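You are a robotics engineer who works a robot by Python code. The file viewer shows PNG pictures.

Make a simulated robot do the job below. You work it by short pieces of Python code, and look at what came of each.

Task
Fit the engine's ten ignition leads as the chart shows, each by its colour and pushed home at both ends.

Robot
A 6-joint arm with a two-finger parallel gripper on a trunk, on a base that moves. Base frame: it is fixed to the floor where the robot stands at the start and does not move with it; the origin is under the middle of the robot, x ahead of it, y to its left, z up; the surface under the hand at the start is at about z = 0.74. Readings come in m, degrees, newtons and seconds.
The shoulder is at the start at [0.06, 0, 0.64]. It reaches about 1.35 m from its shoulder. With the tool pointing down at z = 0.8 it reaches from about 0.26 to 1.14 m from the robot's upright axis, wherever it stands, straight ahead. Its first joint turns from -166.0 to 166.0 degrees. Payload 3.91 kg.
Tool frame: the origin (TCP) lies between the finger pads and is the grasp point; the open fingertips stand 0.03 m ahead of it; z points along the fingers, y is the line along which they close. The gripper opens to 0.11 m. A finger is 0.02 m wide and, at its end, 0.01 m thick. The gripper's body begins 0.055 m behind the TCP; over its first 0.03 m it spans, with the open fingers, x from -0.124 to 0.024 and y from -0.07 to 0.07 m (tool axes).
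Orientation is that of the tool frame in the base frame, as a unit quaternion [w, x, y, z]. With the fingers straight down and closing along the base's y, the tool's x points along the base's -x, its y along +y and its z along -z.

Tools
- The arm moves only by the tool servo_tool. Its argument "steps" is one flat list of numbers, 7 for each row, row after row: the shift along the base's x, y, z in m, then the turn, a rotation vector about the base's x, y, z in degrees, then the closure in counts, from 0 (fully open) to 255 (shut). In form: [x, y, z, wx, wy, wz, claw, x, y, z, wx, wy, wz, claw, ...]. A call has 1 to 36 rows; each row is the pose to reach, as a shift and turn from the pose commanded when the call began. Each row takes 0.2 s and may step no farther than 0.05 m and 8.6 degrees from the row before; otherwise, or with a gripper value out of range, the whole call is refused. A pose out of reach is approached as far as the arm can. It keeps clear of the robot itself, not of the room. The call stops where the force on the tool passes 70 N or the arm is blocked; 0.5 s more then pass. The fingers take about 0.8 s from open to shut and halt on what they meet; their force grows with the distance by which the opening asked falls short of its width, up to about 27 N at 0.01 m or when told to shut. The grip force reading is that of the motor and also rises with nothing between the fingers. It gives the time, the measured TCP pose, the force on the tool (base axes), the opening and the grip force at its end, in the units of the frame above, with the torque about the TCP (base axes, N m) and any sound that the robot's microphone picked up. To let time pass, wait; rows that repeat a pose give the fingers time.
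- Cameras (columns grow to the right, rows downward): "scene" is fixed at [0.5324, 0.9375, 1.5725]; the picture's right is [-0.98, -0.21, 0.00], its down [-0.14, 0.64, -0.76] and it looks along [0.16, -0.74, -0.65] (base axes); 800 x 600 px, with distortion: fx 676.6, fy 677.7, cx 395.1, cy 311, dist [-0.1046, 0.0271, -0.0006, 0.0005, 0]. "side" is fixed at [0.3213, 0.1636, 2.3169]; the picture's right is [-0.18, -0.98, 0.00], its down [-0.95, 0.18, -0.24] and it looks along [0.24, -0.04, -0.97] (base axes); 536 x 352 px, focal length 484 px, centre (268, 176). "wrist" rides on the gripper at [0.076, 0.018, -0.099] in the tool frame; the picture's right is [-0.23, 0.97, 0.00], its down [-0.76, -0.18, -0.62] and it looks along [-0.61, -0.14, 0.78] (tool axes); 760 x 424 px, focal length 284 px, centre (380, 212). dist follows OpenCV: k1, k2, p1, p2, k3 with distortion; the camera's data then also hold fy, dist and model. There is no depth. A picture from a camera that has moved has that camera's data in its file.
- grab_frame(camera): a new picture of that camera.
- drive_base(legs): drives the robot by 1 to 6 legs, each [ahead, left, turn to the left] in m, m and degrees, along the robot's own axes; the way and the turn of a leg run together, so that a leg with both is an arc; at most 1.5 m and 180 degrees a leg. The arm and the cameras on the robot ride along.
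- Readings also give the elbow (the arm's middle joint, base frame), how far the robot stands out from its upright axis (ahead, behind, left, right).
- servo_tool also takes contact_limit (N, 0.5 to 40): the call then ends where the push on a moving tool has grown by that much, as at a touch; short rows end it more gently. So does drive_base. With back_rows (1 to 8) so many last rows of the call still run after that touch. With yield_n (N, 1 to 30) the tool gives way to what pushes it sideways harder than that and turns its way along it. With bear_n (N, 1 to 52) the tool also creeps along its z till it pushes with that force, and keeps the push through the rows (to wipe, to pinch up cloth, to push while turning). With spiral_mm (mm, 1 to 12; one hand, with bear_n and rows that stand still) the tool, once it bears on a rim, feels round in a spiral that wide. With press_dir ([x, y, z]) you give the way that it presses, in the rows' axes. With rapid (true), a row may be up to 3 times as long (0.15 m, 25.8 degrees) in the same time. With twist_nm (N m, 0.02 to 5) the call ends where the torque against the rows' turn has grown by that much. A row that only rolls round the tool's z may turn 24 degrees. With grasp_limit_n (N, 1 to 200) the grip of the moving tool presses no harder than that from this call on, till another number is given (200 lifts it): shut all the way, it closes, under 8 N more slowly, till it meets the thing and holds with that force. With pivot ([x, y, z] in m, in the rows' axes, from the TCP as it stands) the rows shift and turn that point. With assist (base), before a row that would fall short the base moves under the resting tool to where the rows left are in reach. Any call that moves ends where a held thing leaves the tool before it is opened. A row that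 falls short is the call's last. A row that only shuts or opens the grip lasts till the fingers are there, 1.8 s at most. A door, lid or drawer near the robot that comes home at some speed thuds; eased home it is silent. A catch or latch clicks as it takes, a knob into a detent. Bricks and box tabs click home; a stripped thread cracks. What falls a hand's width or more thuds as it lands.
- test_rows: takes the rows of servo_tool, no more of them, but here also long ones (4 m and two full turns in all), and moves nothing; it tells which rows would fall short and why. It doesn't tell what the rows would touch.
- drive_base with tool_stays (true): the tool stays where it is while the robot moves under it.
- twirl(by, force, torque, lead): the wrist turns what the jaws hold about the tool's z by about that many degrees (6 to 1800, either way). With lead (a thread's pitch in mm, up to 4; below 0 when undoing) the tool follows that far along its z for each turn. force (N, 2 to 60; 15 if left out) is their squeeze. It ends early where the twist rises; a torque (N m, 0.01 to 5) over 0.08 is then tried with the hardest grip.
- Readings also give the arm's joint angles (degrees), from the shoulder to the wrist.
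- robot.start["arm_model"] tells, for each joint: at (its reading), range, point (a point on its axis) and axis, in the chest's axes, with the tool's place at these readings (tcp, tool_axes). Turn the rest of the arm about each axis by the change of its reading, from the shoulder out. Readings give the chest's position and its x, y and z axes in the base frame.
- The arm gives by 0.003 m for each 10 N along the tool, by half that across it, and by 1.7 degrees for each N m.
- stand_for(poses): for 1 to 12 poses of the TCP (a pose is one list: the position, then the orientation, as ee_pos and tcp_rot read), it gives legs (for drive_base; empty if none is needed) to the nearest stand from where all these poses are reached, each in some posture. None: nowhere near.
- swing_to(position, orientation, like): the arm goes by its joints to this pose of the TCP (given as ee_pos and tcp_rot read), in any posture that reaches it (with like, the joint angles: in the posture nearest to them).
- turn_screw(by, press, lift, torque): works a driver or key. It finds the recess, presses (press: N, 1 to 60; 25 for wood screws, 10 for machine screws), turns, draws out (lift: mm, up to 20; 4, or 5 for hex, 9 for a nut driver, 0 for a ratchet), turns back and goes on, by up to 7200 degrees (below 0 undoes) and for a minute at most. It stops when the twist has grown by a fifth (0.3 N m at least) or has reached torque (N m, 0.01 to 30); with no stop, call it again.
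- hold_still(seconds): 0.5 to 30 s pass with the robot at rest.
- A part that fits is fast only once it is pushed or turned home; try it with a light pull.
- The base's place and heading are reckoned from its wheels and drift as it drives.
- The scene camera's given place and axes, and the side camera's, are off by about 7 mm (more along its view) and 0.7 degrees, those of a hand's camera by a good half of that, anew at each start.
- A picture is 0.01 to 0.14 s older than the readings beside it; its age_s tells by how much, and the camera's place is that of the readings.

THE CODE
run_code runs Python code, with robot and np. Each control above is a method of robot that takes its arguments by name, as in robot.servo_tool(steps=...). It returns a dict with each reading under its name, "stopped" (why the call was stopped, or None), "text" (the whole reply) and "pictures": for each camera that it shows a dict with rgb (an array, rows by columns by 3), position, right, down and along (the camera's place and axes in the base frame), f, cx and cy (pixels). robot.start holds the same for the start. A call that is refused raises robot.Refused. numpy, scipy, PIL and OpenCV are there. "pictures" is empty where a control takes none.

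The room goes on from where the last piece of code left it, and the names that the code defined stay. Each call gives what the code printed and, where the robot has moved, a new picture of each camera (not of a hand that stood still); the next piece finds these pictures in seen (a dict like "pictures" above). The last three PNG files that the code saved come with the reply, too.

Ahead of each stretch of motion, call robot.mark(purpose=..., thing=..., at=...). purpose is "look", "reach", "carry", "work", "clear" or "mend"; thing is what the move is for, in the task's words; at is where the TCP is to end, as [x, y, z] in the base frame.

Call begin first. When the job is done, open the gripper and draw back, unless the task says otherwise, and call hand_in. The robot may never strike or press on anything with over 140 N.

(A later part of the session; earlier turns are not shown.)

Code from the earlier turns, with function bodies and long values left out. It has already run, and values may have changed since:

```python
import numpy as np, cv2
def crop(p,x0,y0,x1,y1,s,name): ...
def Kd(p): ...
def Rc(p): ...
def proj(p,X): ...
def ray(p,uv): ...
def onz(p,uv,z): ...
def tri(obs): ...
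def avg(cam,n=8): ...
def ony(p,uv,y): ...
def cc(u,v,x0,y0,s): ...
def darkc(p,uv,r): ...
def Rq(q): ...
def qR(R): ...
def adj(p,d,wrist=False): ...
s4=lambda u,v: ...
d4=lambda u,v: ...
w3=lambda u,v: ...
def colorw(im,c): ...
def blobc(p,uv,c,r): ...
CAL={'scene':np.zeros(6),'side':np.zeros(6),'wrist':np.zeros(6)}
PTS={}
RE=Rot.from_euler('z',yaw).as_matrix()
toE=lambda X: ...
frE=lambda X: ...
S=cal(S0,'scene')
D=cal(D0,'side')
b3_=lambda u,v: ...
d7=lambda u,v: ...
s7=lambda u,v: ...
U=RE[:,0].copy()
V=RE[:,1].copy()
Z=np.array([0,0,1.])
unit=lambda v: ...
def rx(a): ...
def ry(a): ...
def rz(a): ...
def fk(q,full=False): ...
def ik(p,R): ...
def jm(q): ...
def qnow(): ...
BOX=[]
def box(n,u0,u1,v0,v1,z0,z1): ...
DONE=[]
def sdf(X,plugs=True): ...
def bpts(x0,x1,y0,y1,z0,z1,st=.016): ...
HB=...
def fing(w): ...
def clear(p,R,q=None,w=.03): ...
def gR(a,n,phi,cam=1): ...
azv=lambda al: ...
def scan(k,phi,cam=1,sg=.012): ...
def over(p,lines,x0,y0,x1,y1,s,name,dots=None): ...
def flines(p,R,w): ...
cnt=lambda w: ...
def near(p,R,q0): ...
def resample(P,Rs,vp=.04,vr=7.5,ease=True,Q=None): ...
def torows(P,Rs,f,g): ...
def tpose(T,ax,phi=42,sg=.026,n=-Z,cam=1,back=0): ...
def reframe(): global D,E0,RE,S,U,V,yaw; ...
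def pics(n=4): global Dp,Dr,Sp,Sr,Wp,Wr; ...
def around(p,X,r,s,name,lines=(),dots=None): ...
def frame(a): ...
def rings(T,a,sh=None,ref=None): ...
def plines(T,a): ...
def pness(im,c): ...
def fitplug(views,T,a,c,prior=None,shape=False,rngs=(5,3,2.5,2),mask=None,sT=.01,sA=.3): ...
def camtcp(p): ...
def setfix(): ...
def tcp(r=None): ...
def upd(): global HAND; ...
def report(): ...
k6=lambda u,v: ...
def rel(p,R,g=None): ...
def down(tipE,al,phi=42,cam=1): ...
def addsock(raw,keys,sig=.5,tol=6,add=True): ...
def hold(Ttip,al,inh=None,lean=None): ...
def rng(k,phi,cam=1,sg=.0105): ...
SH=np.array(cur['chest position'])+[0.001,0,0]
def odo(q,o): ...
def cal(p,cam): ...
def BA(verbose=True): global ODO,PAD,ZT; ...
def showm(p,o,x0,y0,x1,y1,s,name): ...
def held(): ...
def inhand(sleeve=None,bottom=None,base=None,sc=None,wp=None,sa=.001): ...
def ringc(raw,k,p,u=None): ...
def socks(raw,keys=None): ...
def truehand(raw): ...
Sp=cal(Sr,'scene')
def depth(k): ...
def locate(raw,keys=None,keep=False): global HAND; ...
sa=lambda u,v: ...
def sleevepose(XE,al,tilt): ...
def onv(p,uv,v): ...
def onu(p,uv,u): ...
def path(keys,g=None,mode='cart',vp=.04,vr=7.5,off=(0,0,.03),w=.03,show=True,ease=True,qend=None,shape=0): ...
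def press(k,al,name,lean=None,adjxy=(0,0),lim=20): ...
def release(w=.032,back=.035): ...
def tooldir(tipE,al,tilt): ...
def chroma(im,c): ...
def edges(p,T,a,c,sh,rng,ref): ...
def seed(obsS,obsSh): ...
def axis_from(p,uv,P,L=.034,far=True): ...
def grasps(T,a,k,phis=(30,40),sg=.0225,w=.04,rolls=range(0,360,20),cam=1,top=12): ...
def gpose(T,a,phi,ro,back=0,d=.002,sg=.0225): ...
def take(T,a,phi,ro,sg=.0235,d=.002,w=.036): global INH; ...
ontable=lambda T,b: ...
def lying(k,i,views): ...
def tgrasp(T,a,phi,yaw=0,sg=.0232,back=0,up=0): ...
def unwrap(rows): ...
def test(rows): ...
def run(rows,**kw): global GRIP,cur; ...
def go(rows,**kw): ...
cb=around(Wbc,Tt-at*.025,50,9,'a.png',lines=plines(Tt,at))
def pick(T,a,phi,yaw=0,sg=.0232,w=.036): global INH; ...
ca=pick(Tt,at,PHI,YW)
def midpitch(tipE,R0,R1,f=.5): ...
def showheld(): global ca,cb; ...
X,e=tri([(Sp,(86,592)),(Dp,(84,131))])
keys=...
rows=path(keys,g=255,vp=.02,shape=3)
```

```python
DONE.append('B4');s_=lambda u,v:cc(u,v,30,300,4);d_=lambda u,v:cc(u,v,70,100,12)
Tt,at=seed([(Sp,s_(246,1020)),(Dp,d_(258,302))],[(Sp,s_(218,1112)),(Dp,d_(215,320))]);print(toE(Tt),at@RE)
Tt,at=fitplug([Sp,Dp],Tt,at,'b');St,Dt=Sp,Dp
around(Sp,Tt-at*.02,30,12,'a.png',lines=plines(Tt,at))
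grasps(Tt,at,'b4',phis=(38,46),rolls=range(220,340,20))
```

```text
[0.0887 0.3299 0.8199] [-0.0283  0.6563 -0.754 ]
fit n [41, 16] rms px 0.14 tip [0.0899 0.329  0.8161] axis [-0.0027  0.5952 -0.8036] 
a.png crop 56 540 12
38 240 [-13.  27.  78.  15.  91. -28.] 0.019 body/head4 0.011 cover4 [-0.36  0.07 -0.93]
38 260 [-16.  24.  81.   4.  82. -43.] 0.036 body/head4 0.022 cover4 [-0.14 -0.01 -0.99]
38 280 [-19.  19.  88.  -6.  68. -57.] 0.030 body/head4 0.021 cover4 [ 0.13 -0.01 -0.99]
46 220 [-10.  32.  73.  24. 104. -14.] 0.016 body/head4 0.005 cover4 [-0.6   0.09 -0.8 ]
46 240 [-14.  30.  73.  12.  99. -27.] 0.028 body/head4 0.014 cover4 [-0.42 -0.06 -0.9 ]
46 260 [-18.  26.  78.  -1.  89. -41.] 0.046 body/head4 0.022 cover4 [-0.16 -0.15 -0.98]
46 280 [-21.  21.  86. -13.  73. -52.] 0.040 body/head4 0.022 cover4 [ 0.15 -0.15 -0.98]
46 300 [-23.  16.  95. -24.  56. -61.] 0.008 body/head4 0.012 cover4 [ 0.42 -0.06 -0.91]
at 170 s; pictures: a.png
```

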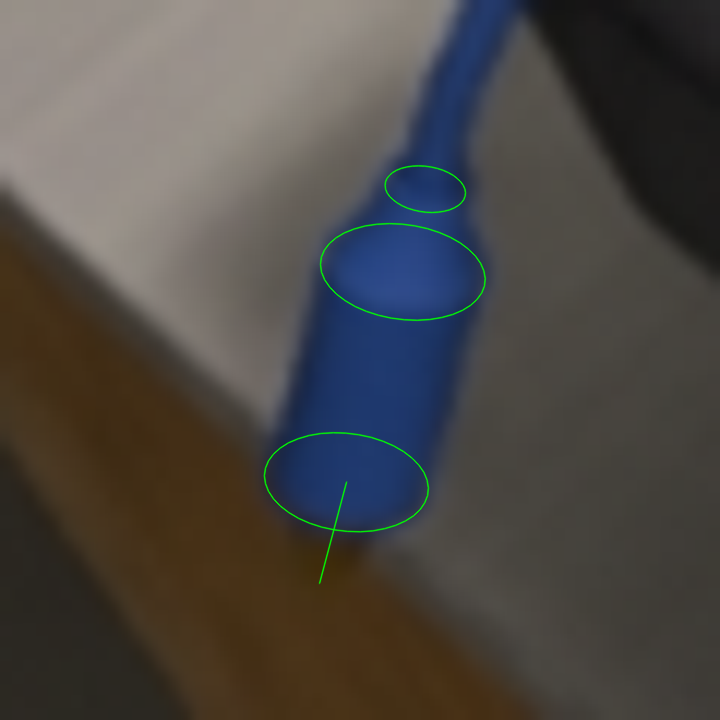

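```python
k0=release();pre=gpose(Tt,at,42,270,.04)
keys=[k0,tooldir([.10,-.03,1.07],118,35),tooldir([.10,.22,1.05],195,8),(pre[0]+Z*.06+V*.01,pre[1]),pre]
rows=path(keys,g=cnt(.045),w=.045,shape=2,vp=.045,vr=8.2)
robot.mark(purpose='reach',thing='free end of the blue lead of tower 4',at=[float(x) for x in gpose(Tt,at,42,270)[0]])
go(rows);pics(3);Wb=Wr;locate(Wb);Wbc=cal(Wb,'wrist')
Tt,at=fitplug([Wbc,St],Tt,at,'b')
around(St,Tt-at*.02,30,12,'a.png',lines=plines(Tt,at));cb=around(Wbc,Tt-at*.025,40,11,'b.png',lines=plines(Tt,at))
```

```text
t 170.8 tip(E) [ 0.0957 -0.0293  0.9606] F [-1.0, 1.2, -0.2] T [0.0, -0.01, 0.02] w 0.0324 gf 0.0 q [24.2  8.5 98.5 49.7 94.  65.2] stopped None []
   miss mm [-1.7  0.2  3.2] deg [ 0.1  0.  -0. ]
rows 25 joint margin 9 min|J6| 82 end [-19.  22.  80.  -4.  82. -48.] hand 0.025 copper/b3 @1 fingers 0.014 plugB4 @1
every row is in reach
t 177.0 tip(E) [0.091  0.3178 0.8717] F [0.0, 0.5, -1.1] T [0.01, -0.01, -0.02] w 0.0455 gf 0.1 q [-18.3  21.5  79.8  -4.1  82.  -48.8] stopped None []
   miss mm [ 0.7 -0.4 -1.1] deg [ 0.  -0.1  0.2]
{}
fit n [66, 40] rms px 0.55 tip [0.0893 0.3273 0.8168] axis [ 0.0108  0.581  -0.8138] 
a.png crop 57 540 12
b.png crop 335 89 11
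at 177 s; pictures: scene, wrist, side, a.png, b.png
```

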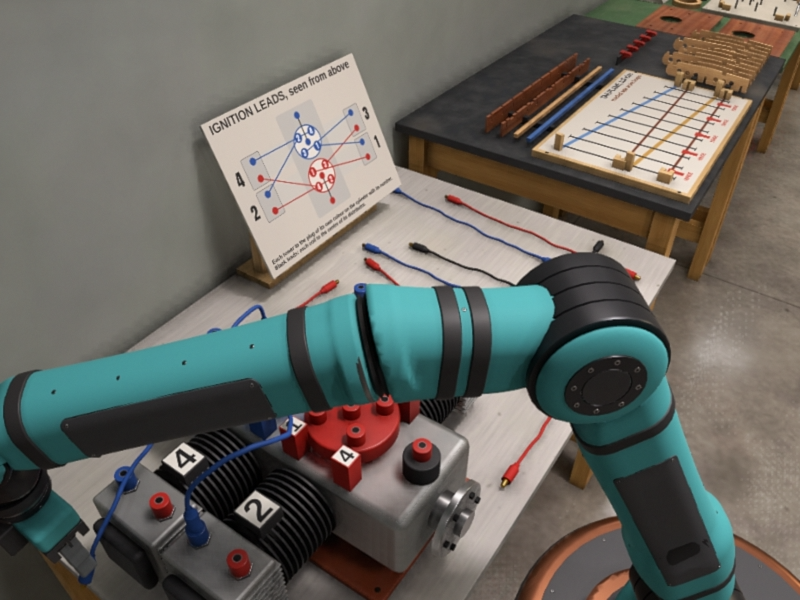

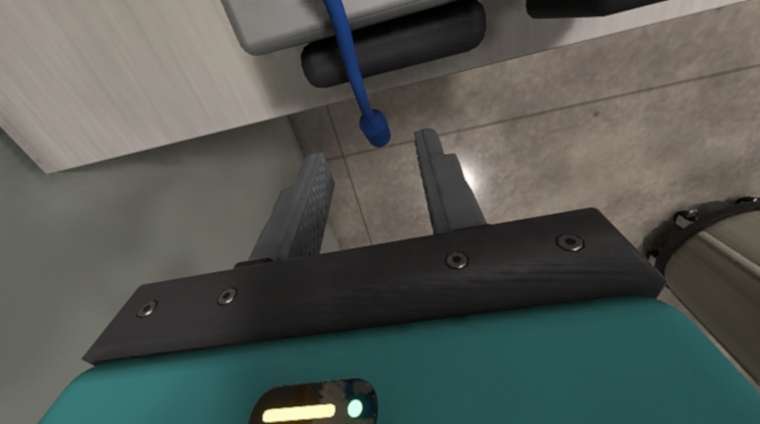

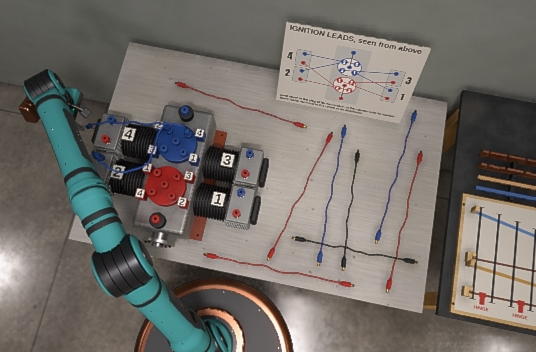

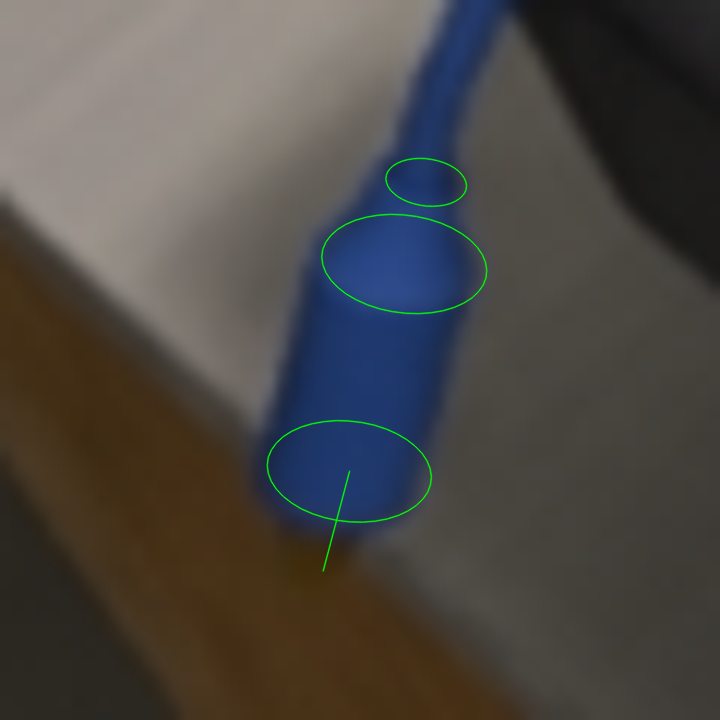

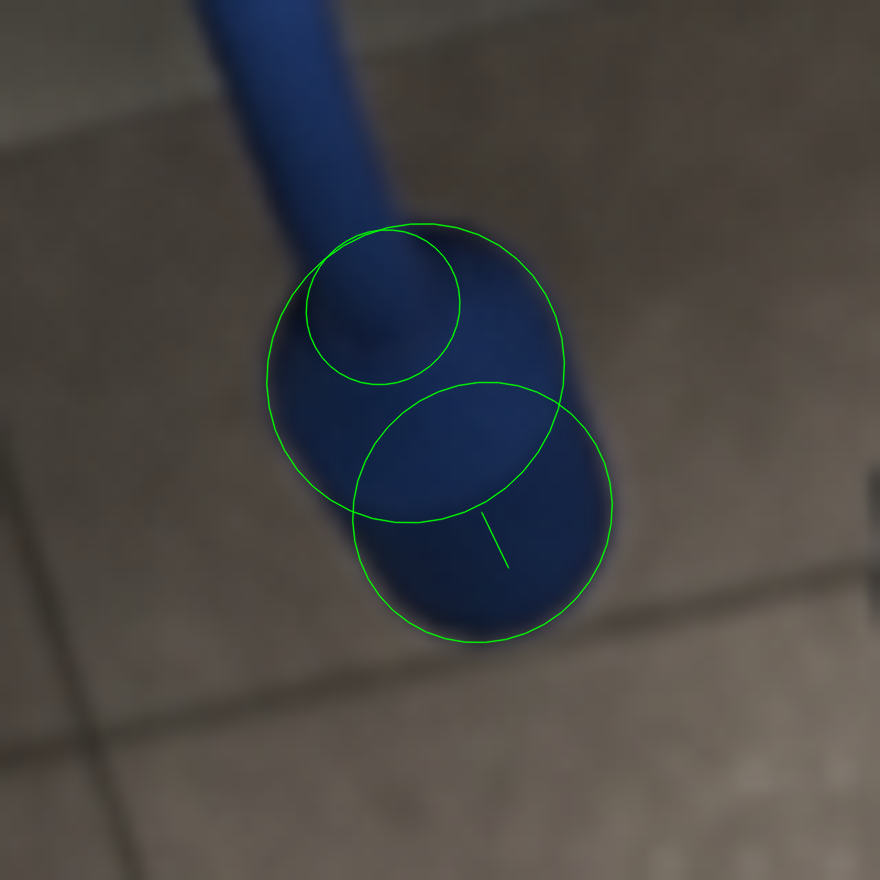

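```python
ca=take(Tt,at,42,270,sg=.023)
```

```text
rows 4 joint margin 34 min|J6| 78 end [-19.  22.  84.  -5.  78. -48.] hand 0.048 body/head4 @4 fingers 0.023 cover4 @4
t 178.6 tip(E) [0.089  0.3124 0.8366] F [-0.8, -0.1, 0.0] T [0.02, -0.02, -0.01] w 0.015 gf 27.3 q [-18.5  21.5  83.8  -5.4  77.9 -48. ] stopped None []
   miss mm [0.  0.  2.3] deg [0.1 0.  0.2]
a.png crop 342 132 14
at 179 s; pictures: scene, wrist, side, a.png
```

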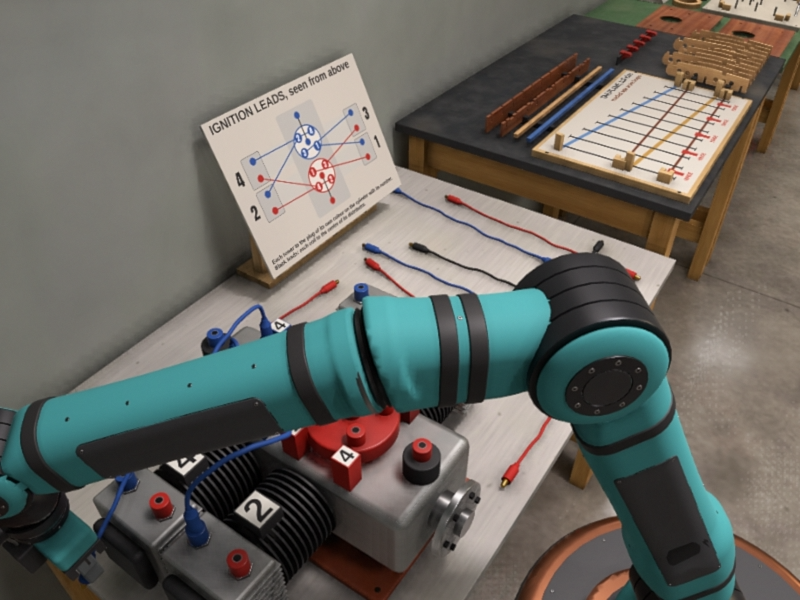

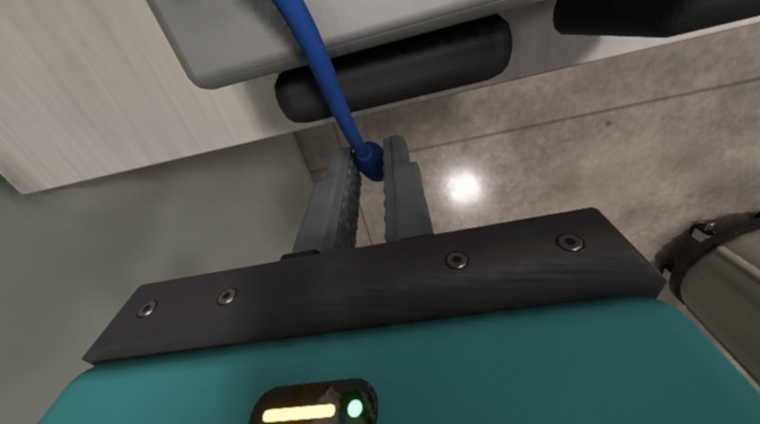

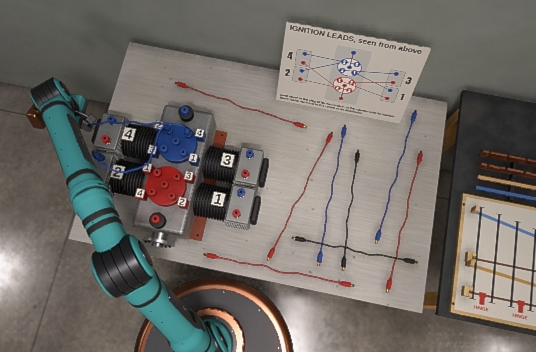

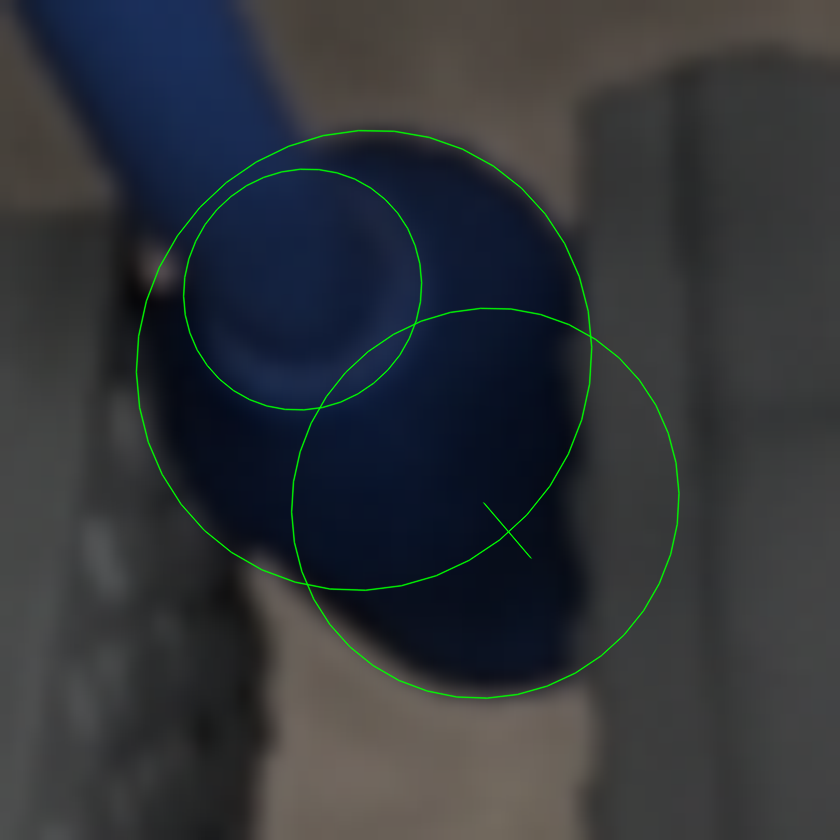

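```python
INH=inhand(ca(308,292),ca(0,697)[1])
p,R=tcp();k2=hold(frE([.11,.29,.955]),-78)
keys=[midpitch([.095,.315,.90],R,k2[1],.35),k2,hold(PTS['b4']+Z*.04+V*.02+U*.004,-72),hold(PTS['b4']+Z*.018,-70)]
rows=path(keys,g=255,vp=.028,shape=2)
robot.mark(purpose='carry',thing="blue lead's free end to cylinder 4's blue plug",at=[float(x) for x in hold(PTS['b4']-Z*.012,-70)[0]])
go(rows);pics(3);locate(Wr);Wp=cal(Wr,'wrist');depth('b4');showheld()
```

```text
inhand d [-0.   0.1] tilt 0.2 scene off [0. 0. 0.] res [-0.3  0.   0. ] [-0.0169 -0.      0.0459] [-0.6664 -0.      0.7456]
rows 10 joint margin 7 min|J6| 81 end [-22.  21.  79. -38.  98. -65.] hand 0.062 body/head4 @1 fingers 0.024 cover4 @1
every row is in reach
t 181.1 tip(E) [0.104  0.2195 0.9545] F [-0.9, 1.3, -0.4] T [0.0, 0.0, -0.02] w 0.015 gf 27.5 q [-21.8  20.1  79.5 -37.9  98.2 -65. ] stopped None []
   miss mm [-0.3  0.1 -0.9] deg [-0.2  0.1 -0.2]
{'r4': [0.8, -1.3], 'r2': [1.0, -1.7]}
pose fix mm [0.6 0.6 0.1] res px 0.04
depth -17.1 mm, off [0.2 0.6]
a.png crop 342 132 12
b.png crop 81 420 12
at 181 s; pictures: scene, wrist, side, a.png, b.png
```

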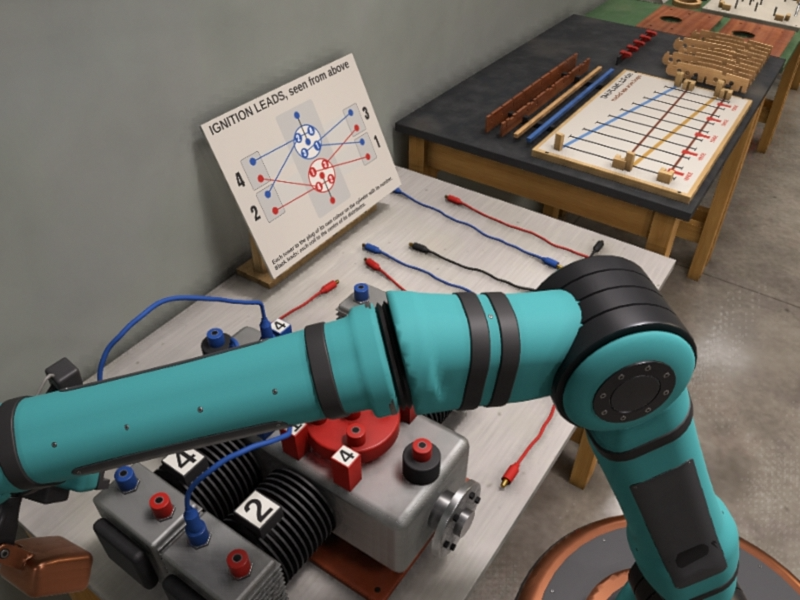

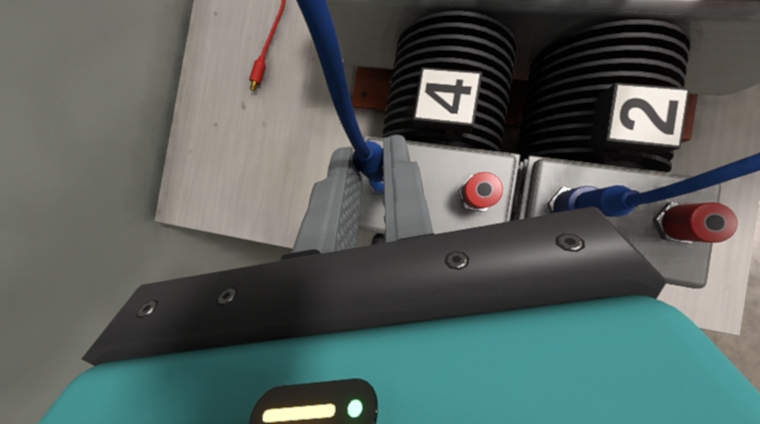

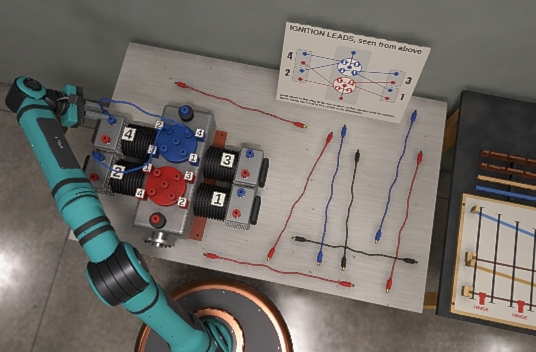

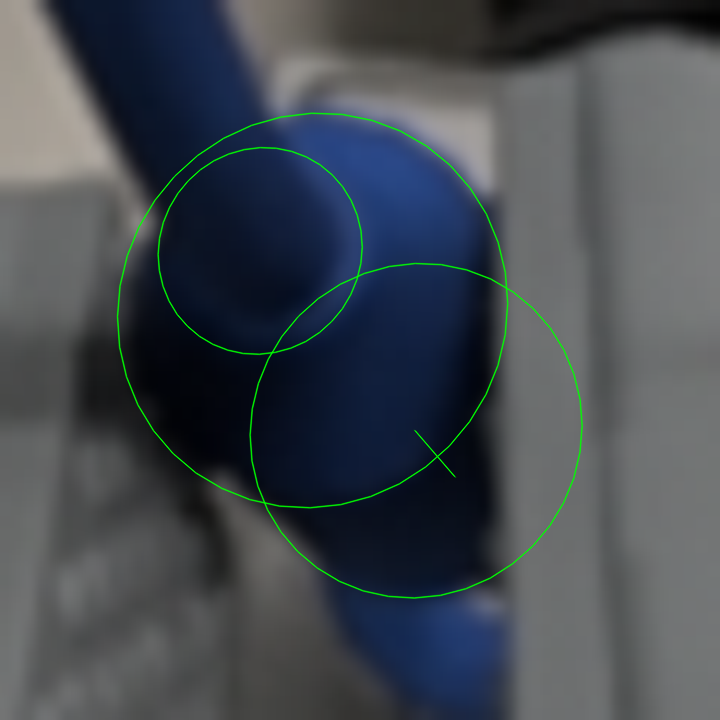

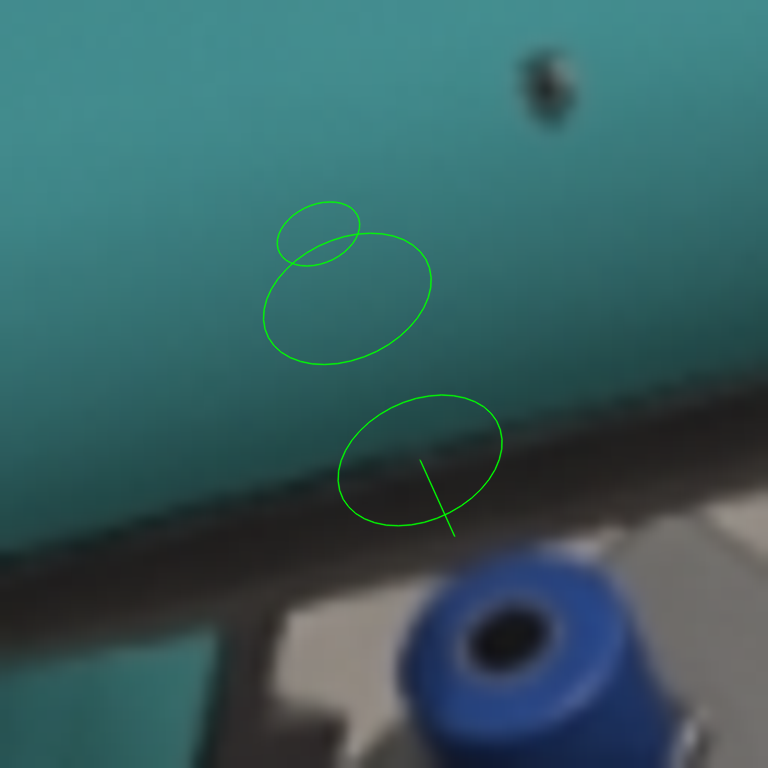

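```python
ok=press('b4',-70,"blue lead on cylinder 4's blue plug");pics(4)
if ok: DONE.append('b4')
Tt,at=lying('rD',1,[Sp,Dp]);St=Sp
for phi in(42,46):
    for yw in(0,8,14,20):
        p,R=tgrasp(Tt,at,phi,yw);q=ik(p,R)[0];print(phi,yw,np.round(q),'%.3f %s %.3f %s'%clear(p,R,q))
    rng('R4',phi,sg=.011)
around(Sp,Tt-at*.02,25,14,'a.png',lines=plines(Tt,at))
```

```text
t 184.0 tip(E) [0.1052 0.2202 0.9273] F [0.4, -0.5, 2.0] T [-0.12, 0.0, 0.01] w 0.015 gf 27.0 q [-21.9  20.4  82.1 -38.4  96.  -63.7] stopped stopped in row 10: the force on the tool changed by as much as was asked; the commanded pose now lies on the row's line, as far along as the tool got ['heard: snap', "stopped in row 10: the force on the tool changed by as much as was asked; the commanded pose now lies on the row's line, as far along as the tool got"]
   miss mm [0.8 0.5 7.6] deg [-0.8 -0.   0.4]
depth 10.1 mm, off [ 1.  -0.1]
t 184.6 tip(E) [0.1054 0.2193 0.9273] F [-0.8, 0.9, -4.3] T [0.09, 0.08, -0.03] w 0.015 gf 26.9 q [-21.8  20.2  82.2 -37.9  95.7 -63.7] stopped None []
   miss mm [-0.2 -1.1 -2.5] deg [ 0.6 -0.1 -0. ]
depth 10.1 mm, off [ 0.9 -0.7]
HOME
fit n [23, 14] rms px 0.16 tip [ 0.2641 -0.3779  0.7477] axis [-0.1119 -0.9937 -0.0099] 
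42 0 [ 22.  27.  93. -50.  75. 118.] -0.015 body/chart 0.001 table
42 8 [ 22.  25.  97. -53.  69. 114.] -0.007 body/chart 0.001 table
42 14 [ 22.  24.  99. -55.  64. 112.] -0.004 body/chart 0.001 table
42 20 [ 22.  22. 101. -57.  59. 109.] 0.003 body/chart 0.001 table
R4 42 -105:24 -90:30 -75:32 -60:52 -45:64 -30:60 -15:50 0:41 15:37 45:40 60:31 75:28 90:29 105:19 120:2 135:-1 150:-3 165:-5
46 0 [ 22.  27.  93. -46.  73. 115.] -0.015 body/chart 0.001 table
46 8 [ 22.  25.  96. -49.  67. 111.] -0.009 body/chart 0.001 table
46 14 [ 23.  23.  98. -51.  63. 108.] -0.003 body/chart 0.001 table
46 20 [ 23.  22. 100. -53.  58. 105.] 0.004 body/chart 0.001 table
R4 46 -90:27 -75:28 -60:42 -45:55 -30:50 -15:46 0:37 15:32 45:35 60:25 75:22 90:23 105:11 120:0 135:-4 150:-4
a.png crop 306 260 14
at 185 s; pictures: scene, wrist, side, a.png
```

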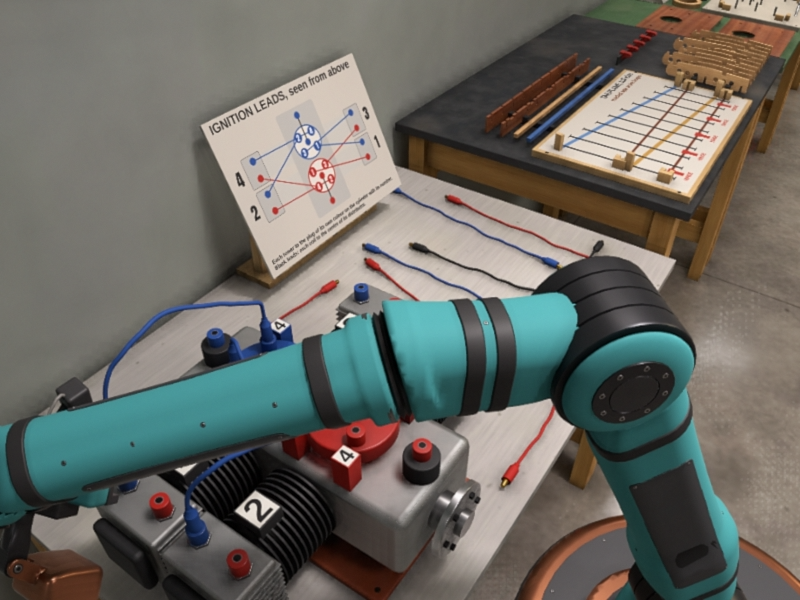

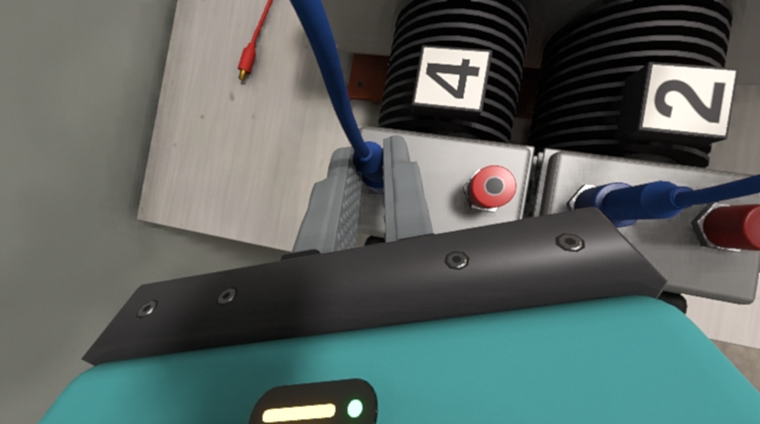

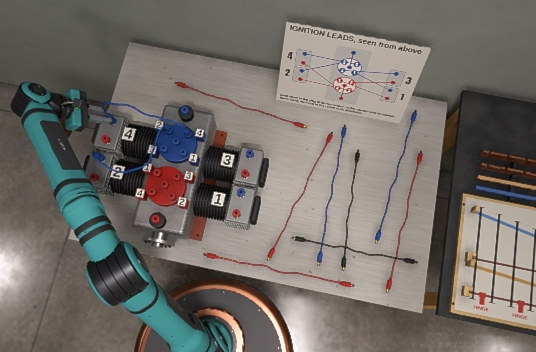

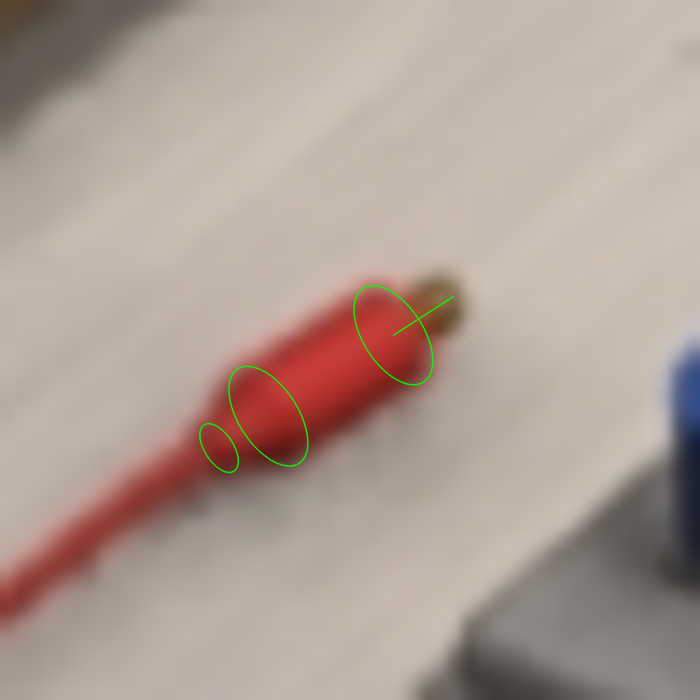

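```python
wq=adj(Wr,CAL['wrist']);p,R=camtcp(Wr)
for uv in((135,285),(595,208),(88,361),(665,285)):
    o,r=ray(wq,uv);o=R.T@(o-p);r=R.T@r;print(uv,o+r*(.024-o[0])/r[0])
print('foot',[toE(onz(S,uv,z)) for uv,z in(((272,288),.74),((273,283),.752),((236,272),.752))])
for yw,offs in((0,.028),(8,.024),(12,.022)):
    p,R=tgrasp(Tt,at,42,yw);p=p-R[:,1]*offs*np.sign(R[:,1]@U);q=ik(p,R)[0];print(yw,offs,np.round(q),'%.3f %s %.3f %s'%clear(p,R,q,.075))
# is the plug in b2 seated like those in the towers?
for k in('b2','B4'):
    around(Sp,PTS[k]+Z*.01,30,12,'a.png' if k=='b2' else 'b.png',lines=plines(PTS[k]-Z*.012,-Z))
```

```text
(135, 285) [ 0.024  -0.0551 -0.0563]
(595, 208) [ 0.024   0.0541 -0.057 ]
(88, 361) [ 0.024  -0.051  -0.0756]
(665, 285) [ 0.024   0.0536 -0.0755]
foot [array([ 0.3635, -0.2934,  0.74  ]), array([ 0.3611, -0.2958,  0.752 ]), array([ 0.4475, -0.2803,  0.752 ])]
0 0.028 [ 21.  25.  97. -50.  74. 119.] 0.004 body/chart 0.001 table
8 0.024 [ 22.  23. 100. -53.  68. 115.] 0.009 arm/b3 0.001 table
12 0.022 [ 22.  23. 101. -55.  65. 114.] 0.005 arm/b3 0.001 table
a.png crop 163 492 12
b.png crop 236 302 12
at 185 s; pictures: a.png, b.png
```

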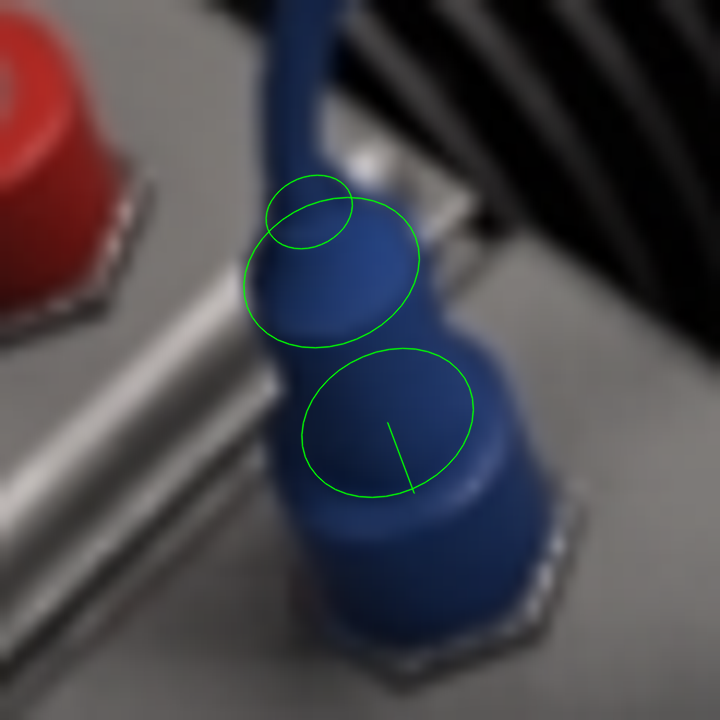

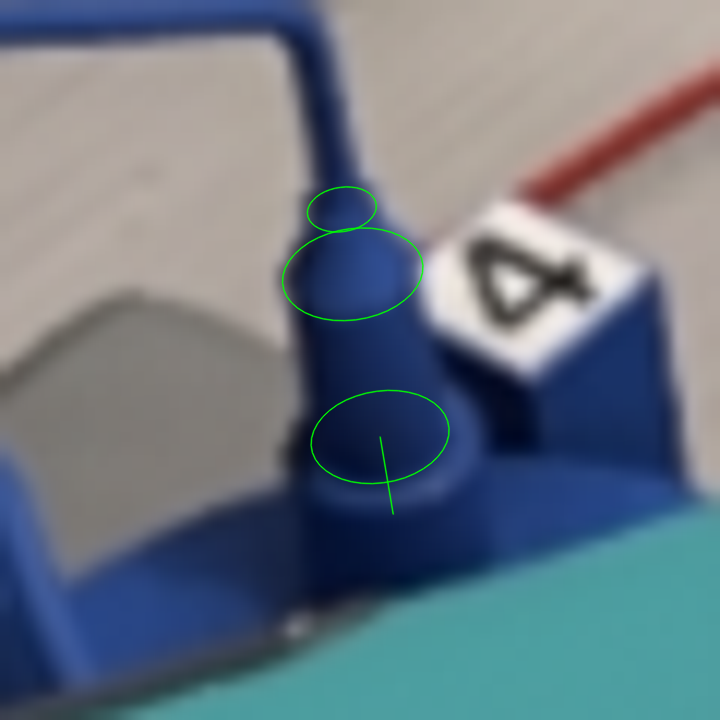

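```python
HB['body']=bpts(-.024,.024,-.057,.057,-.055,-.10)
HP=np.vstack(list(HB.values())+[[[.084,.02,-.109],[.09,.021,-.118],[.06,.015,-.135]],[[0,0,-.12],[0,0,-.16],[0,0,-.205]]])
HR=np.r_[np.zeros(len(HP)-6),.023,.021,.015,.042,.048,.066]
HN=np.array(sum([[k]*len(v) for k,v in HB.items()],[])+['cam']*3+['wrist']*3)
def clear(p,R,q=None,w=.03):
    d,n=sdf(HP@R.T+p);d=d-HR;i=d.argmin();best=(d[i],HN[i]+'/'+n[i])
    if q is not None:
        _,_,el,W=fk(q,True);t=np.linspace(0,1,14)[:,None]
        d,n=sdf(np.vstack([SH+(el-SH)*t,el+(W-el)*t]));d=d-np.r_[[.075]*14,np.linspace(.07,.052,14)];i=d.argmin()
        if d[i]<best[0]:best=(d[i],'arm/'+n[i])
    d,n=sdf(fing(w)@R.T+p);i=d.argmin()
    return round(best[0],4),str(best[1]),round(d[i],4),str(n[i])
BOX[[b[0] for b in BOX].index('foot')]=('foot',np.array([.41,-.47,.745]),np.array([.052,.19,.012]))
PHI,YW,OFFS=44,7,.013
_tg=tgrasp
def tgrasp(T,a,phi,yaw=0,sg=.0232,back=0,up=0):
    p,R=_tg(T,a,phi,yaw,sg,back,up);return p-R[:,1]*OFFS*np.sign(R[:,1]@U),R
p,R=tgrasp(Tt,at,PHI,YW);print(clear(p,R,ik(p,R)[0],.055))
k0=release();pre=tgrasp(Tt,at,PHI,YW,back=.03,up=.03)
keys=[k0,tooldir([.10,.27,1.08],-75,25),tooldir([.12,-.08,1.13],165,5),(pre[0]+Z*.13-U*.02,pre[1]),pre]
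rows=path(keys,g=cnt(.055),w=.055,mode='joint',shape=2,vp=.045,vr=8.2)
robot.mark(purpose='reach',thing='first red ignition lead, first plug',at=[float(x) for x in tgrasp(Tt,at,PHI,YW)[0]])
test(rows)
```

```text
(np.float64(0.0092), 'body/chart', np.float64(0.0005), 'table')
t 185.3 tip(E) [0.1052 0.2184 0.9282] F [0.0, -0.3, -0.1] T [0.0, 0.0, 0.02] w 0.032 gf 0.0 q [-21.7  20.2  82.1 -37.9  95.7 -63.8] stopped None []
   miss mm [-0.5 -0.8  2.9] deg [ 0.1  0.  -0.1]
rows 35 joint margin 3 min|J6| 72 end [ 20.  22.  95. -49.  72. 111.] hand 0.026 body/chart @35 fingers 0.019 plugb4 @1
every row is in reach
at 185 s; pictures: scene, wrist, side
```

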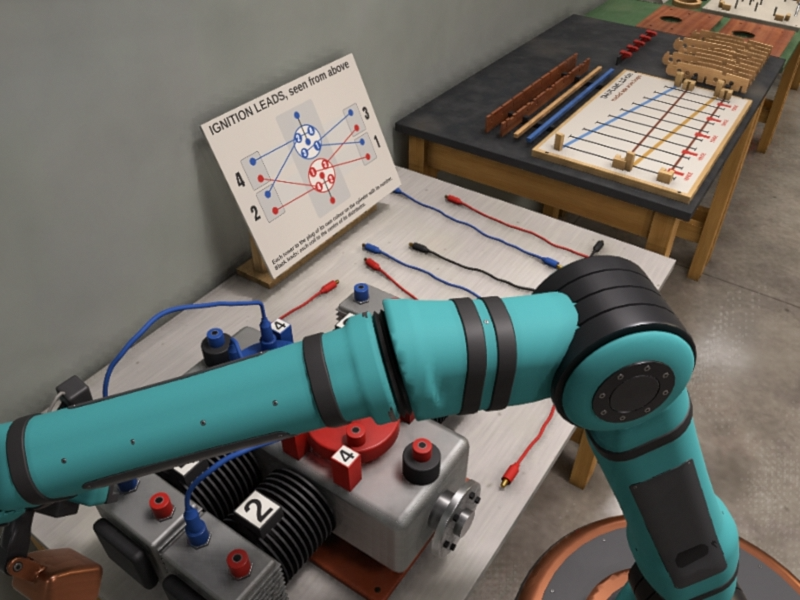

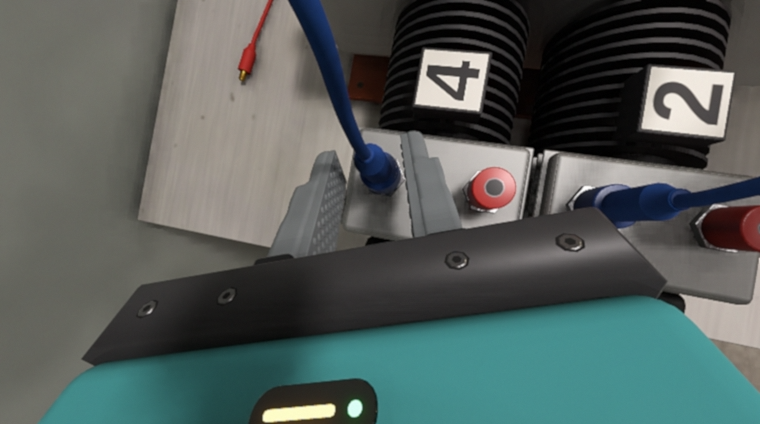

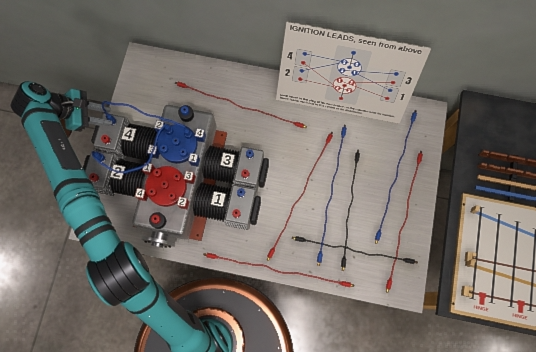

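```python
OFFS=.018;pre=tgrasp(Tt,at,PHI,YW,back=.03,up=.03)
keys=[k0,tooldir([.10,.27,1.08],-72,22),tooldir([.12,-.08,1.13],165,5),(pre[0]+Z*.13-U*.02,pre[1]),pre]
rows=path(keys,g=lambda s:cnt(.04+.026*min(1,s*3)),w=.06,mode='joint',shape=2,vp=.045,vr=8.2)
go(rows);pics(3);Wb=Wr;Wbc=cal(Wb,'wrist')
Tt,at=fitplug([Wbc,St],Tt,at,'r',prior=ontable)
cb=around(Wbc,Tt-at*.025,50,9,'a.png',lines=plines(Tt,at))
p,R=tgrasp(Tt,at,PHI,YW);print(clear(p,R,ik(p,R)[0],.066))
```

```text
rows 36 joint margin 6 min|J6| 72 end [ 20.  22.  96. -49.  72. 111.] hand 0.031 body/chart @36 fingers 0.022 plugb4 @1
every row is in reach
t 193.6 tip(E) [ 0.2486 -0.3337  0.7996] F [0.2, -0.4, -0.2] T [0.01, 0.01, -0.01] w 0.066 gf 0.1 q [ 20.5  21.1  96.2 -49.3  72.1 111.6] stopped None []
   miss mm [-0.4  0.   0.8] deg [-0.2 -0.2  0.1]
fit n [55, 23] rms px 0.32 tip [ 0.2637 -0.3787  0.748 ] axis [-0.1453 -0.9893  0.0158] 
a.png crop 343 28 9
(np.float64(0.0107), 'body/chart', np.float64(0.0005), 'table')
at 194 s; pictures: scene, wrist, side, a.png
```

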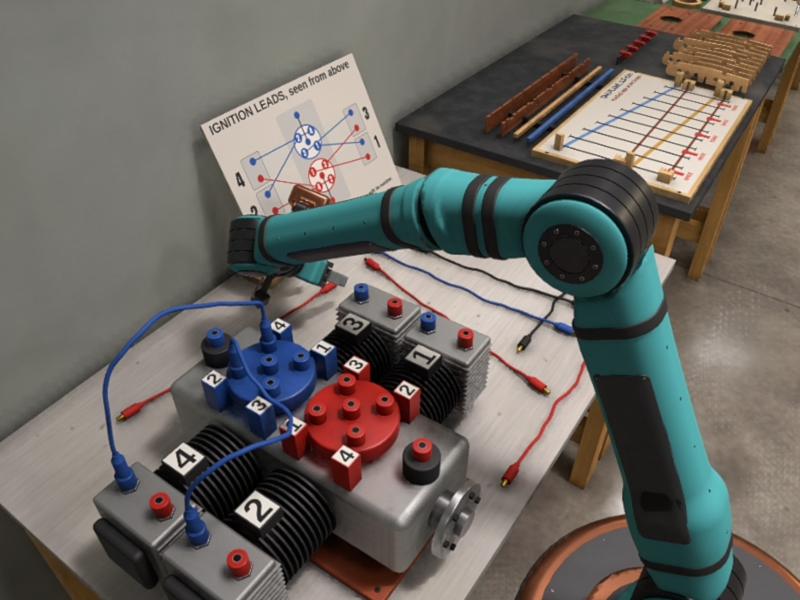

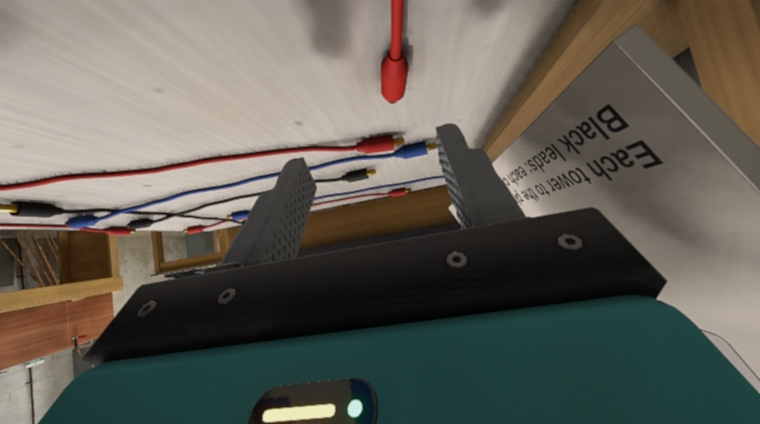

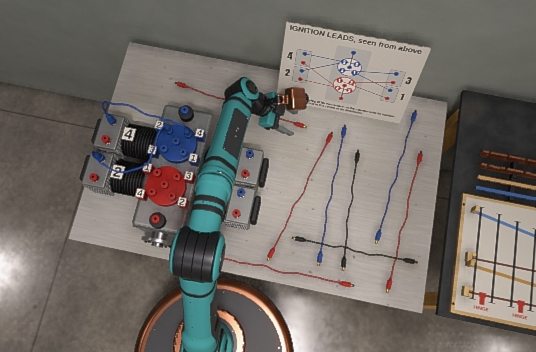

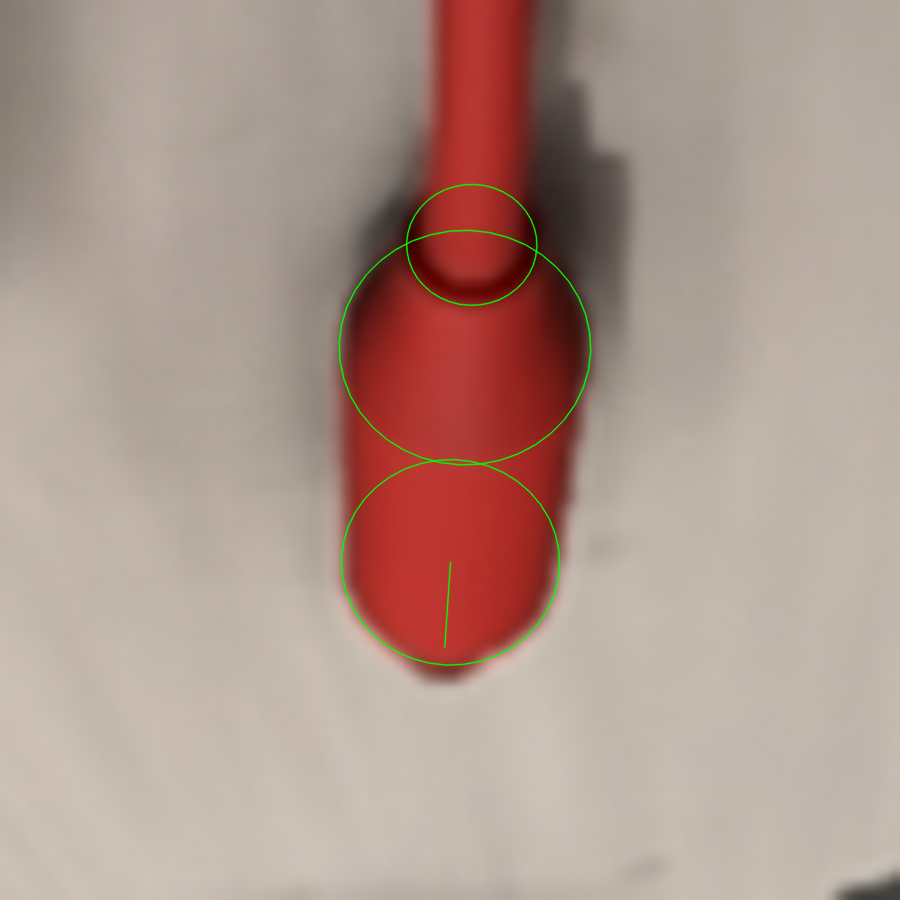

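```python
X,e=tri([(Wbc,(616,41)),(S,(274,279)),(D,d4(865,357))]);print(toE(X),e)
YW=9;ca=pick(Tt,at,PHI,YW,sg=.0235,w=.064)
t,a=INH;INH=(t*[1,0,1],a);OFFS=0
```

```text
[ 0.3172 -0.2586  0.8063] [array([-0.1, -4.1]), array([-0.5, -0.8]), array([0. , 0.4])]
rows 5 joint margin 43 min|J6| 68 end [ 22.  24.  98. -51.  68. 114.] hand 0.013 body/chart @4 fingers 0.001 table @5
t 195.6 tip(E) [ 0.2483 -0.3564  0.7481] F [0.5, -0.3, 0.1] T [-0.01, -0.01, 0.01] w 0.0146 gf 26.9 q [ 22.2  23.4  98.5 -50.5  68.2 113.8] stopped None []
   miss mm [-1.5 -0.2  0.3] deg [ 0.4  0.2 -0.1]
a.png crop 341 129 14
at 196 s; pictures: scene, wrist, side, a.png
```

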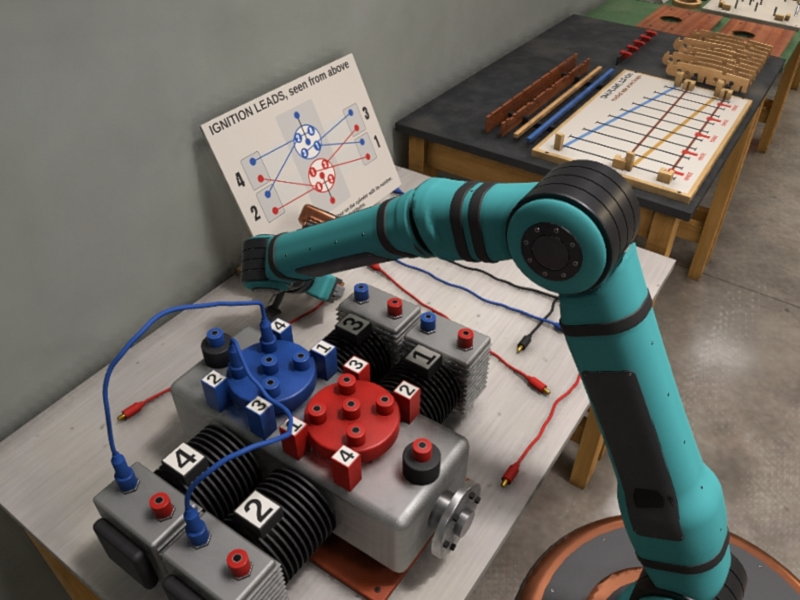

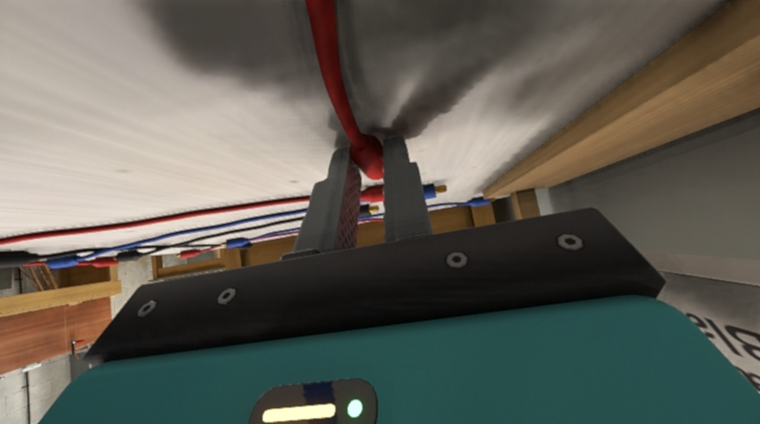

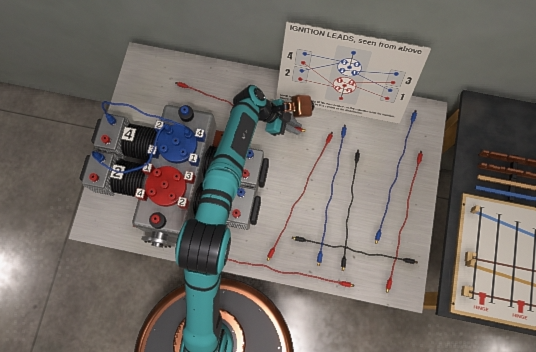

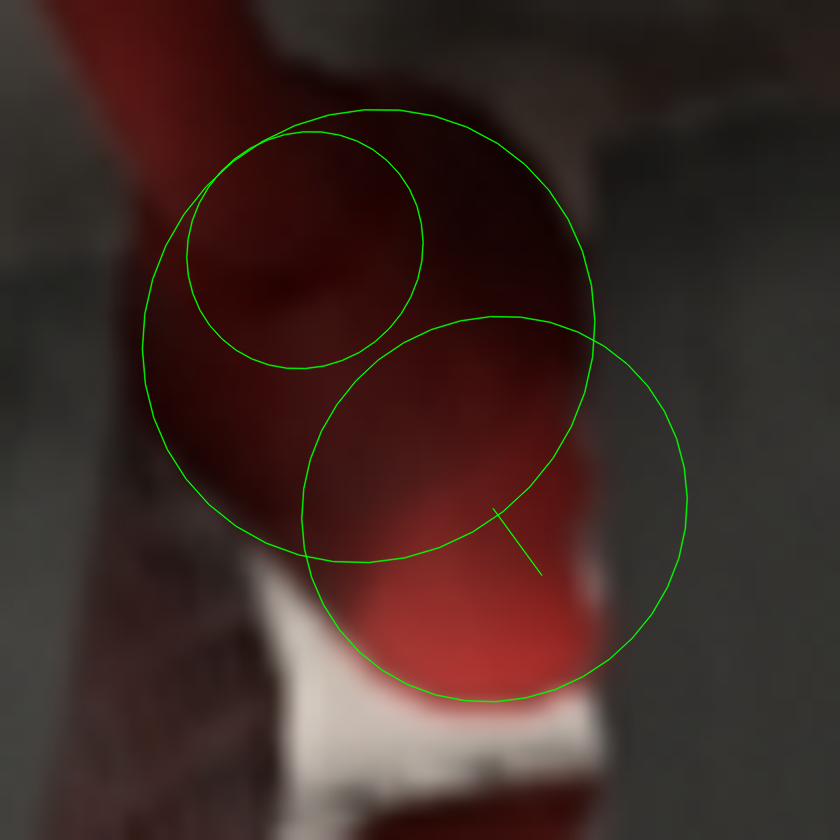

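```python
INH=inhand(ca(285,200),ca(0,718)[1])
p,R=tcp();k3=hold(frE([.26,.0,1.11]),85)
keys=[(p+Z*.08-U*.01+V*.01,R),midpitch([.24,-.20,1.0],R,k3[1],.4),k3,hold(frE([.245,.26,1.14]),90),hold(frE([.10,.29,1.14]),92),hold(frE([-.04,.28,1.13]),92),hold(frE([-.05,.215,1.10]),90)]
rows=path(keys,g=255,vp=.04,shape=6)
robot.mark(purpose='carry',thing='first red ignition lead to red tower 4',at=[float(x) for x in hold(PTS['R4']-Z*.012,80)[0]])
go(rows);pics(1);locate(Wr);Wp=cal(Wr,'wrist');showheld()
```

```text
inhand d [ 0.3 -0.2] tilt -4.1 scene off [0. 0. 0.] res [ 0.5  0.  -0. ] [-0.0174  0.      0.0456] [-0.7441 -0.      0.6681]
rows 37 joint margin 21 min|J6| 69 end [ -4.  -6.  96.  45.  71. 108.] hand 0.015 body/chart @1 fingers 0.007 table @1
every row is in reach
t 204.9 tip(E) [-0.0501  0.2181  1.1213] F [-0.5, -0.3, -1.1] T [-0.04, 0.02, 0.0] w 0.0146 gf 27.4 q [ -3.8  -6.7  96.5  44.6  70.8 108.6] stopped None []
   miss mm [ 1.1  2.9 -1.9] deg [-0.1  0.2 -0.2]
{'r4': [-1.4, -0.9]}
pose fix mm [ 0.4 -1.  -0.1] res px 0.07
a.png crop 341 129 12
b.png crop 142 379 12
at 206 s; pictures: scene, wrist, side, a.png, b.png
```

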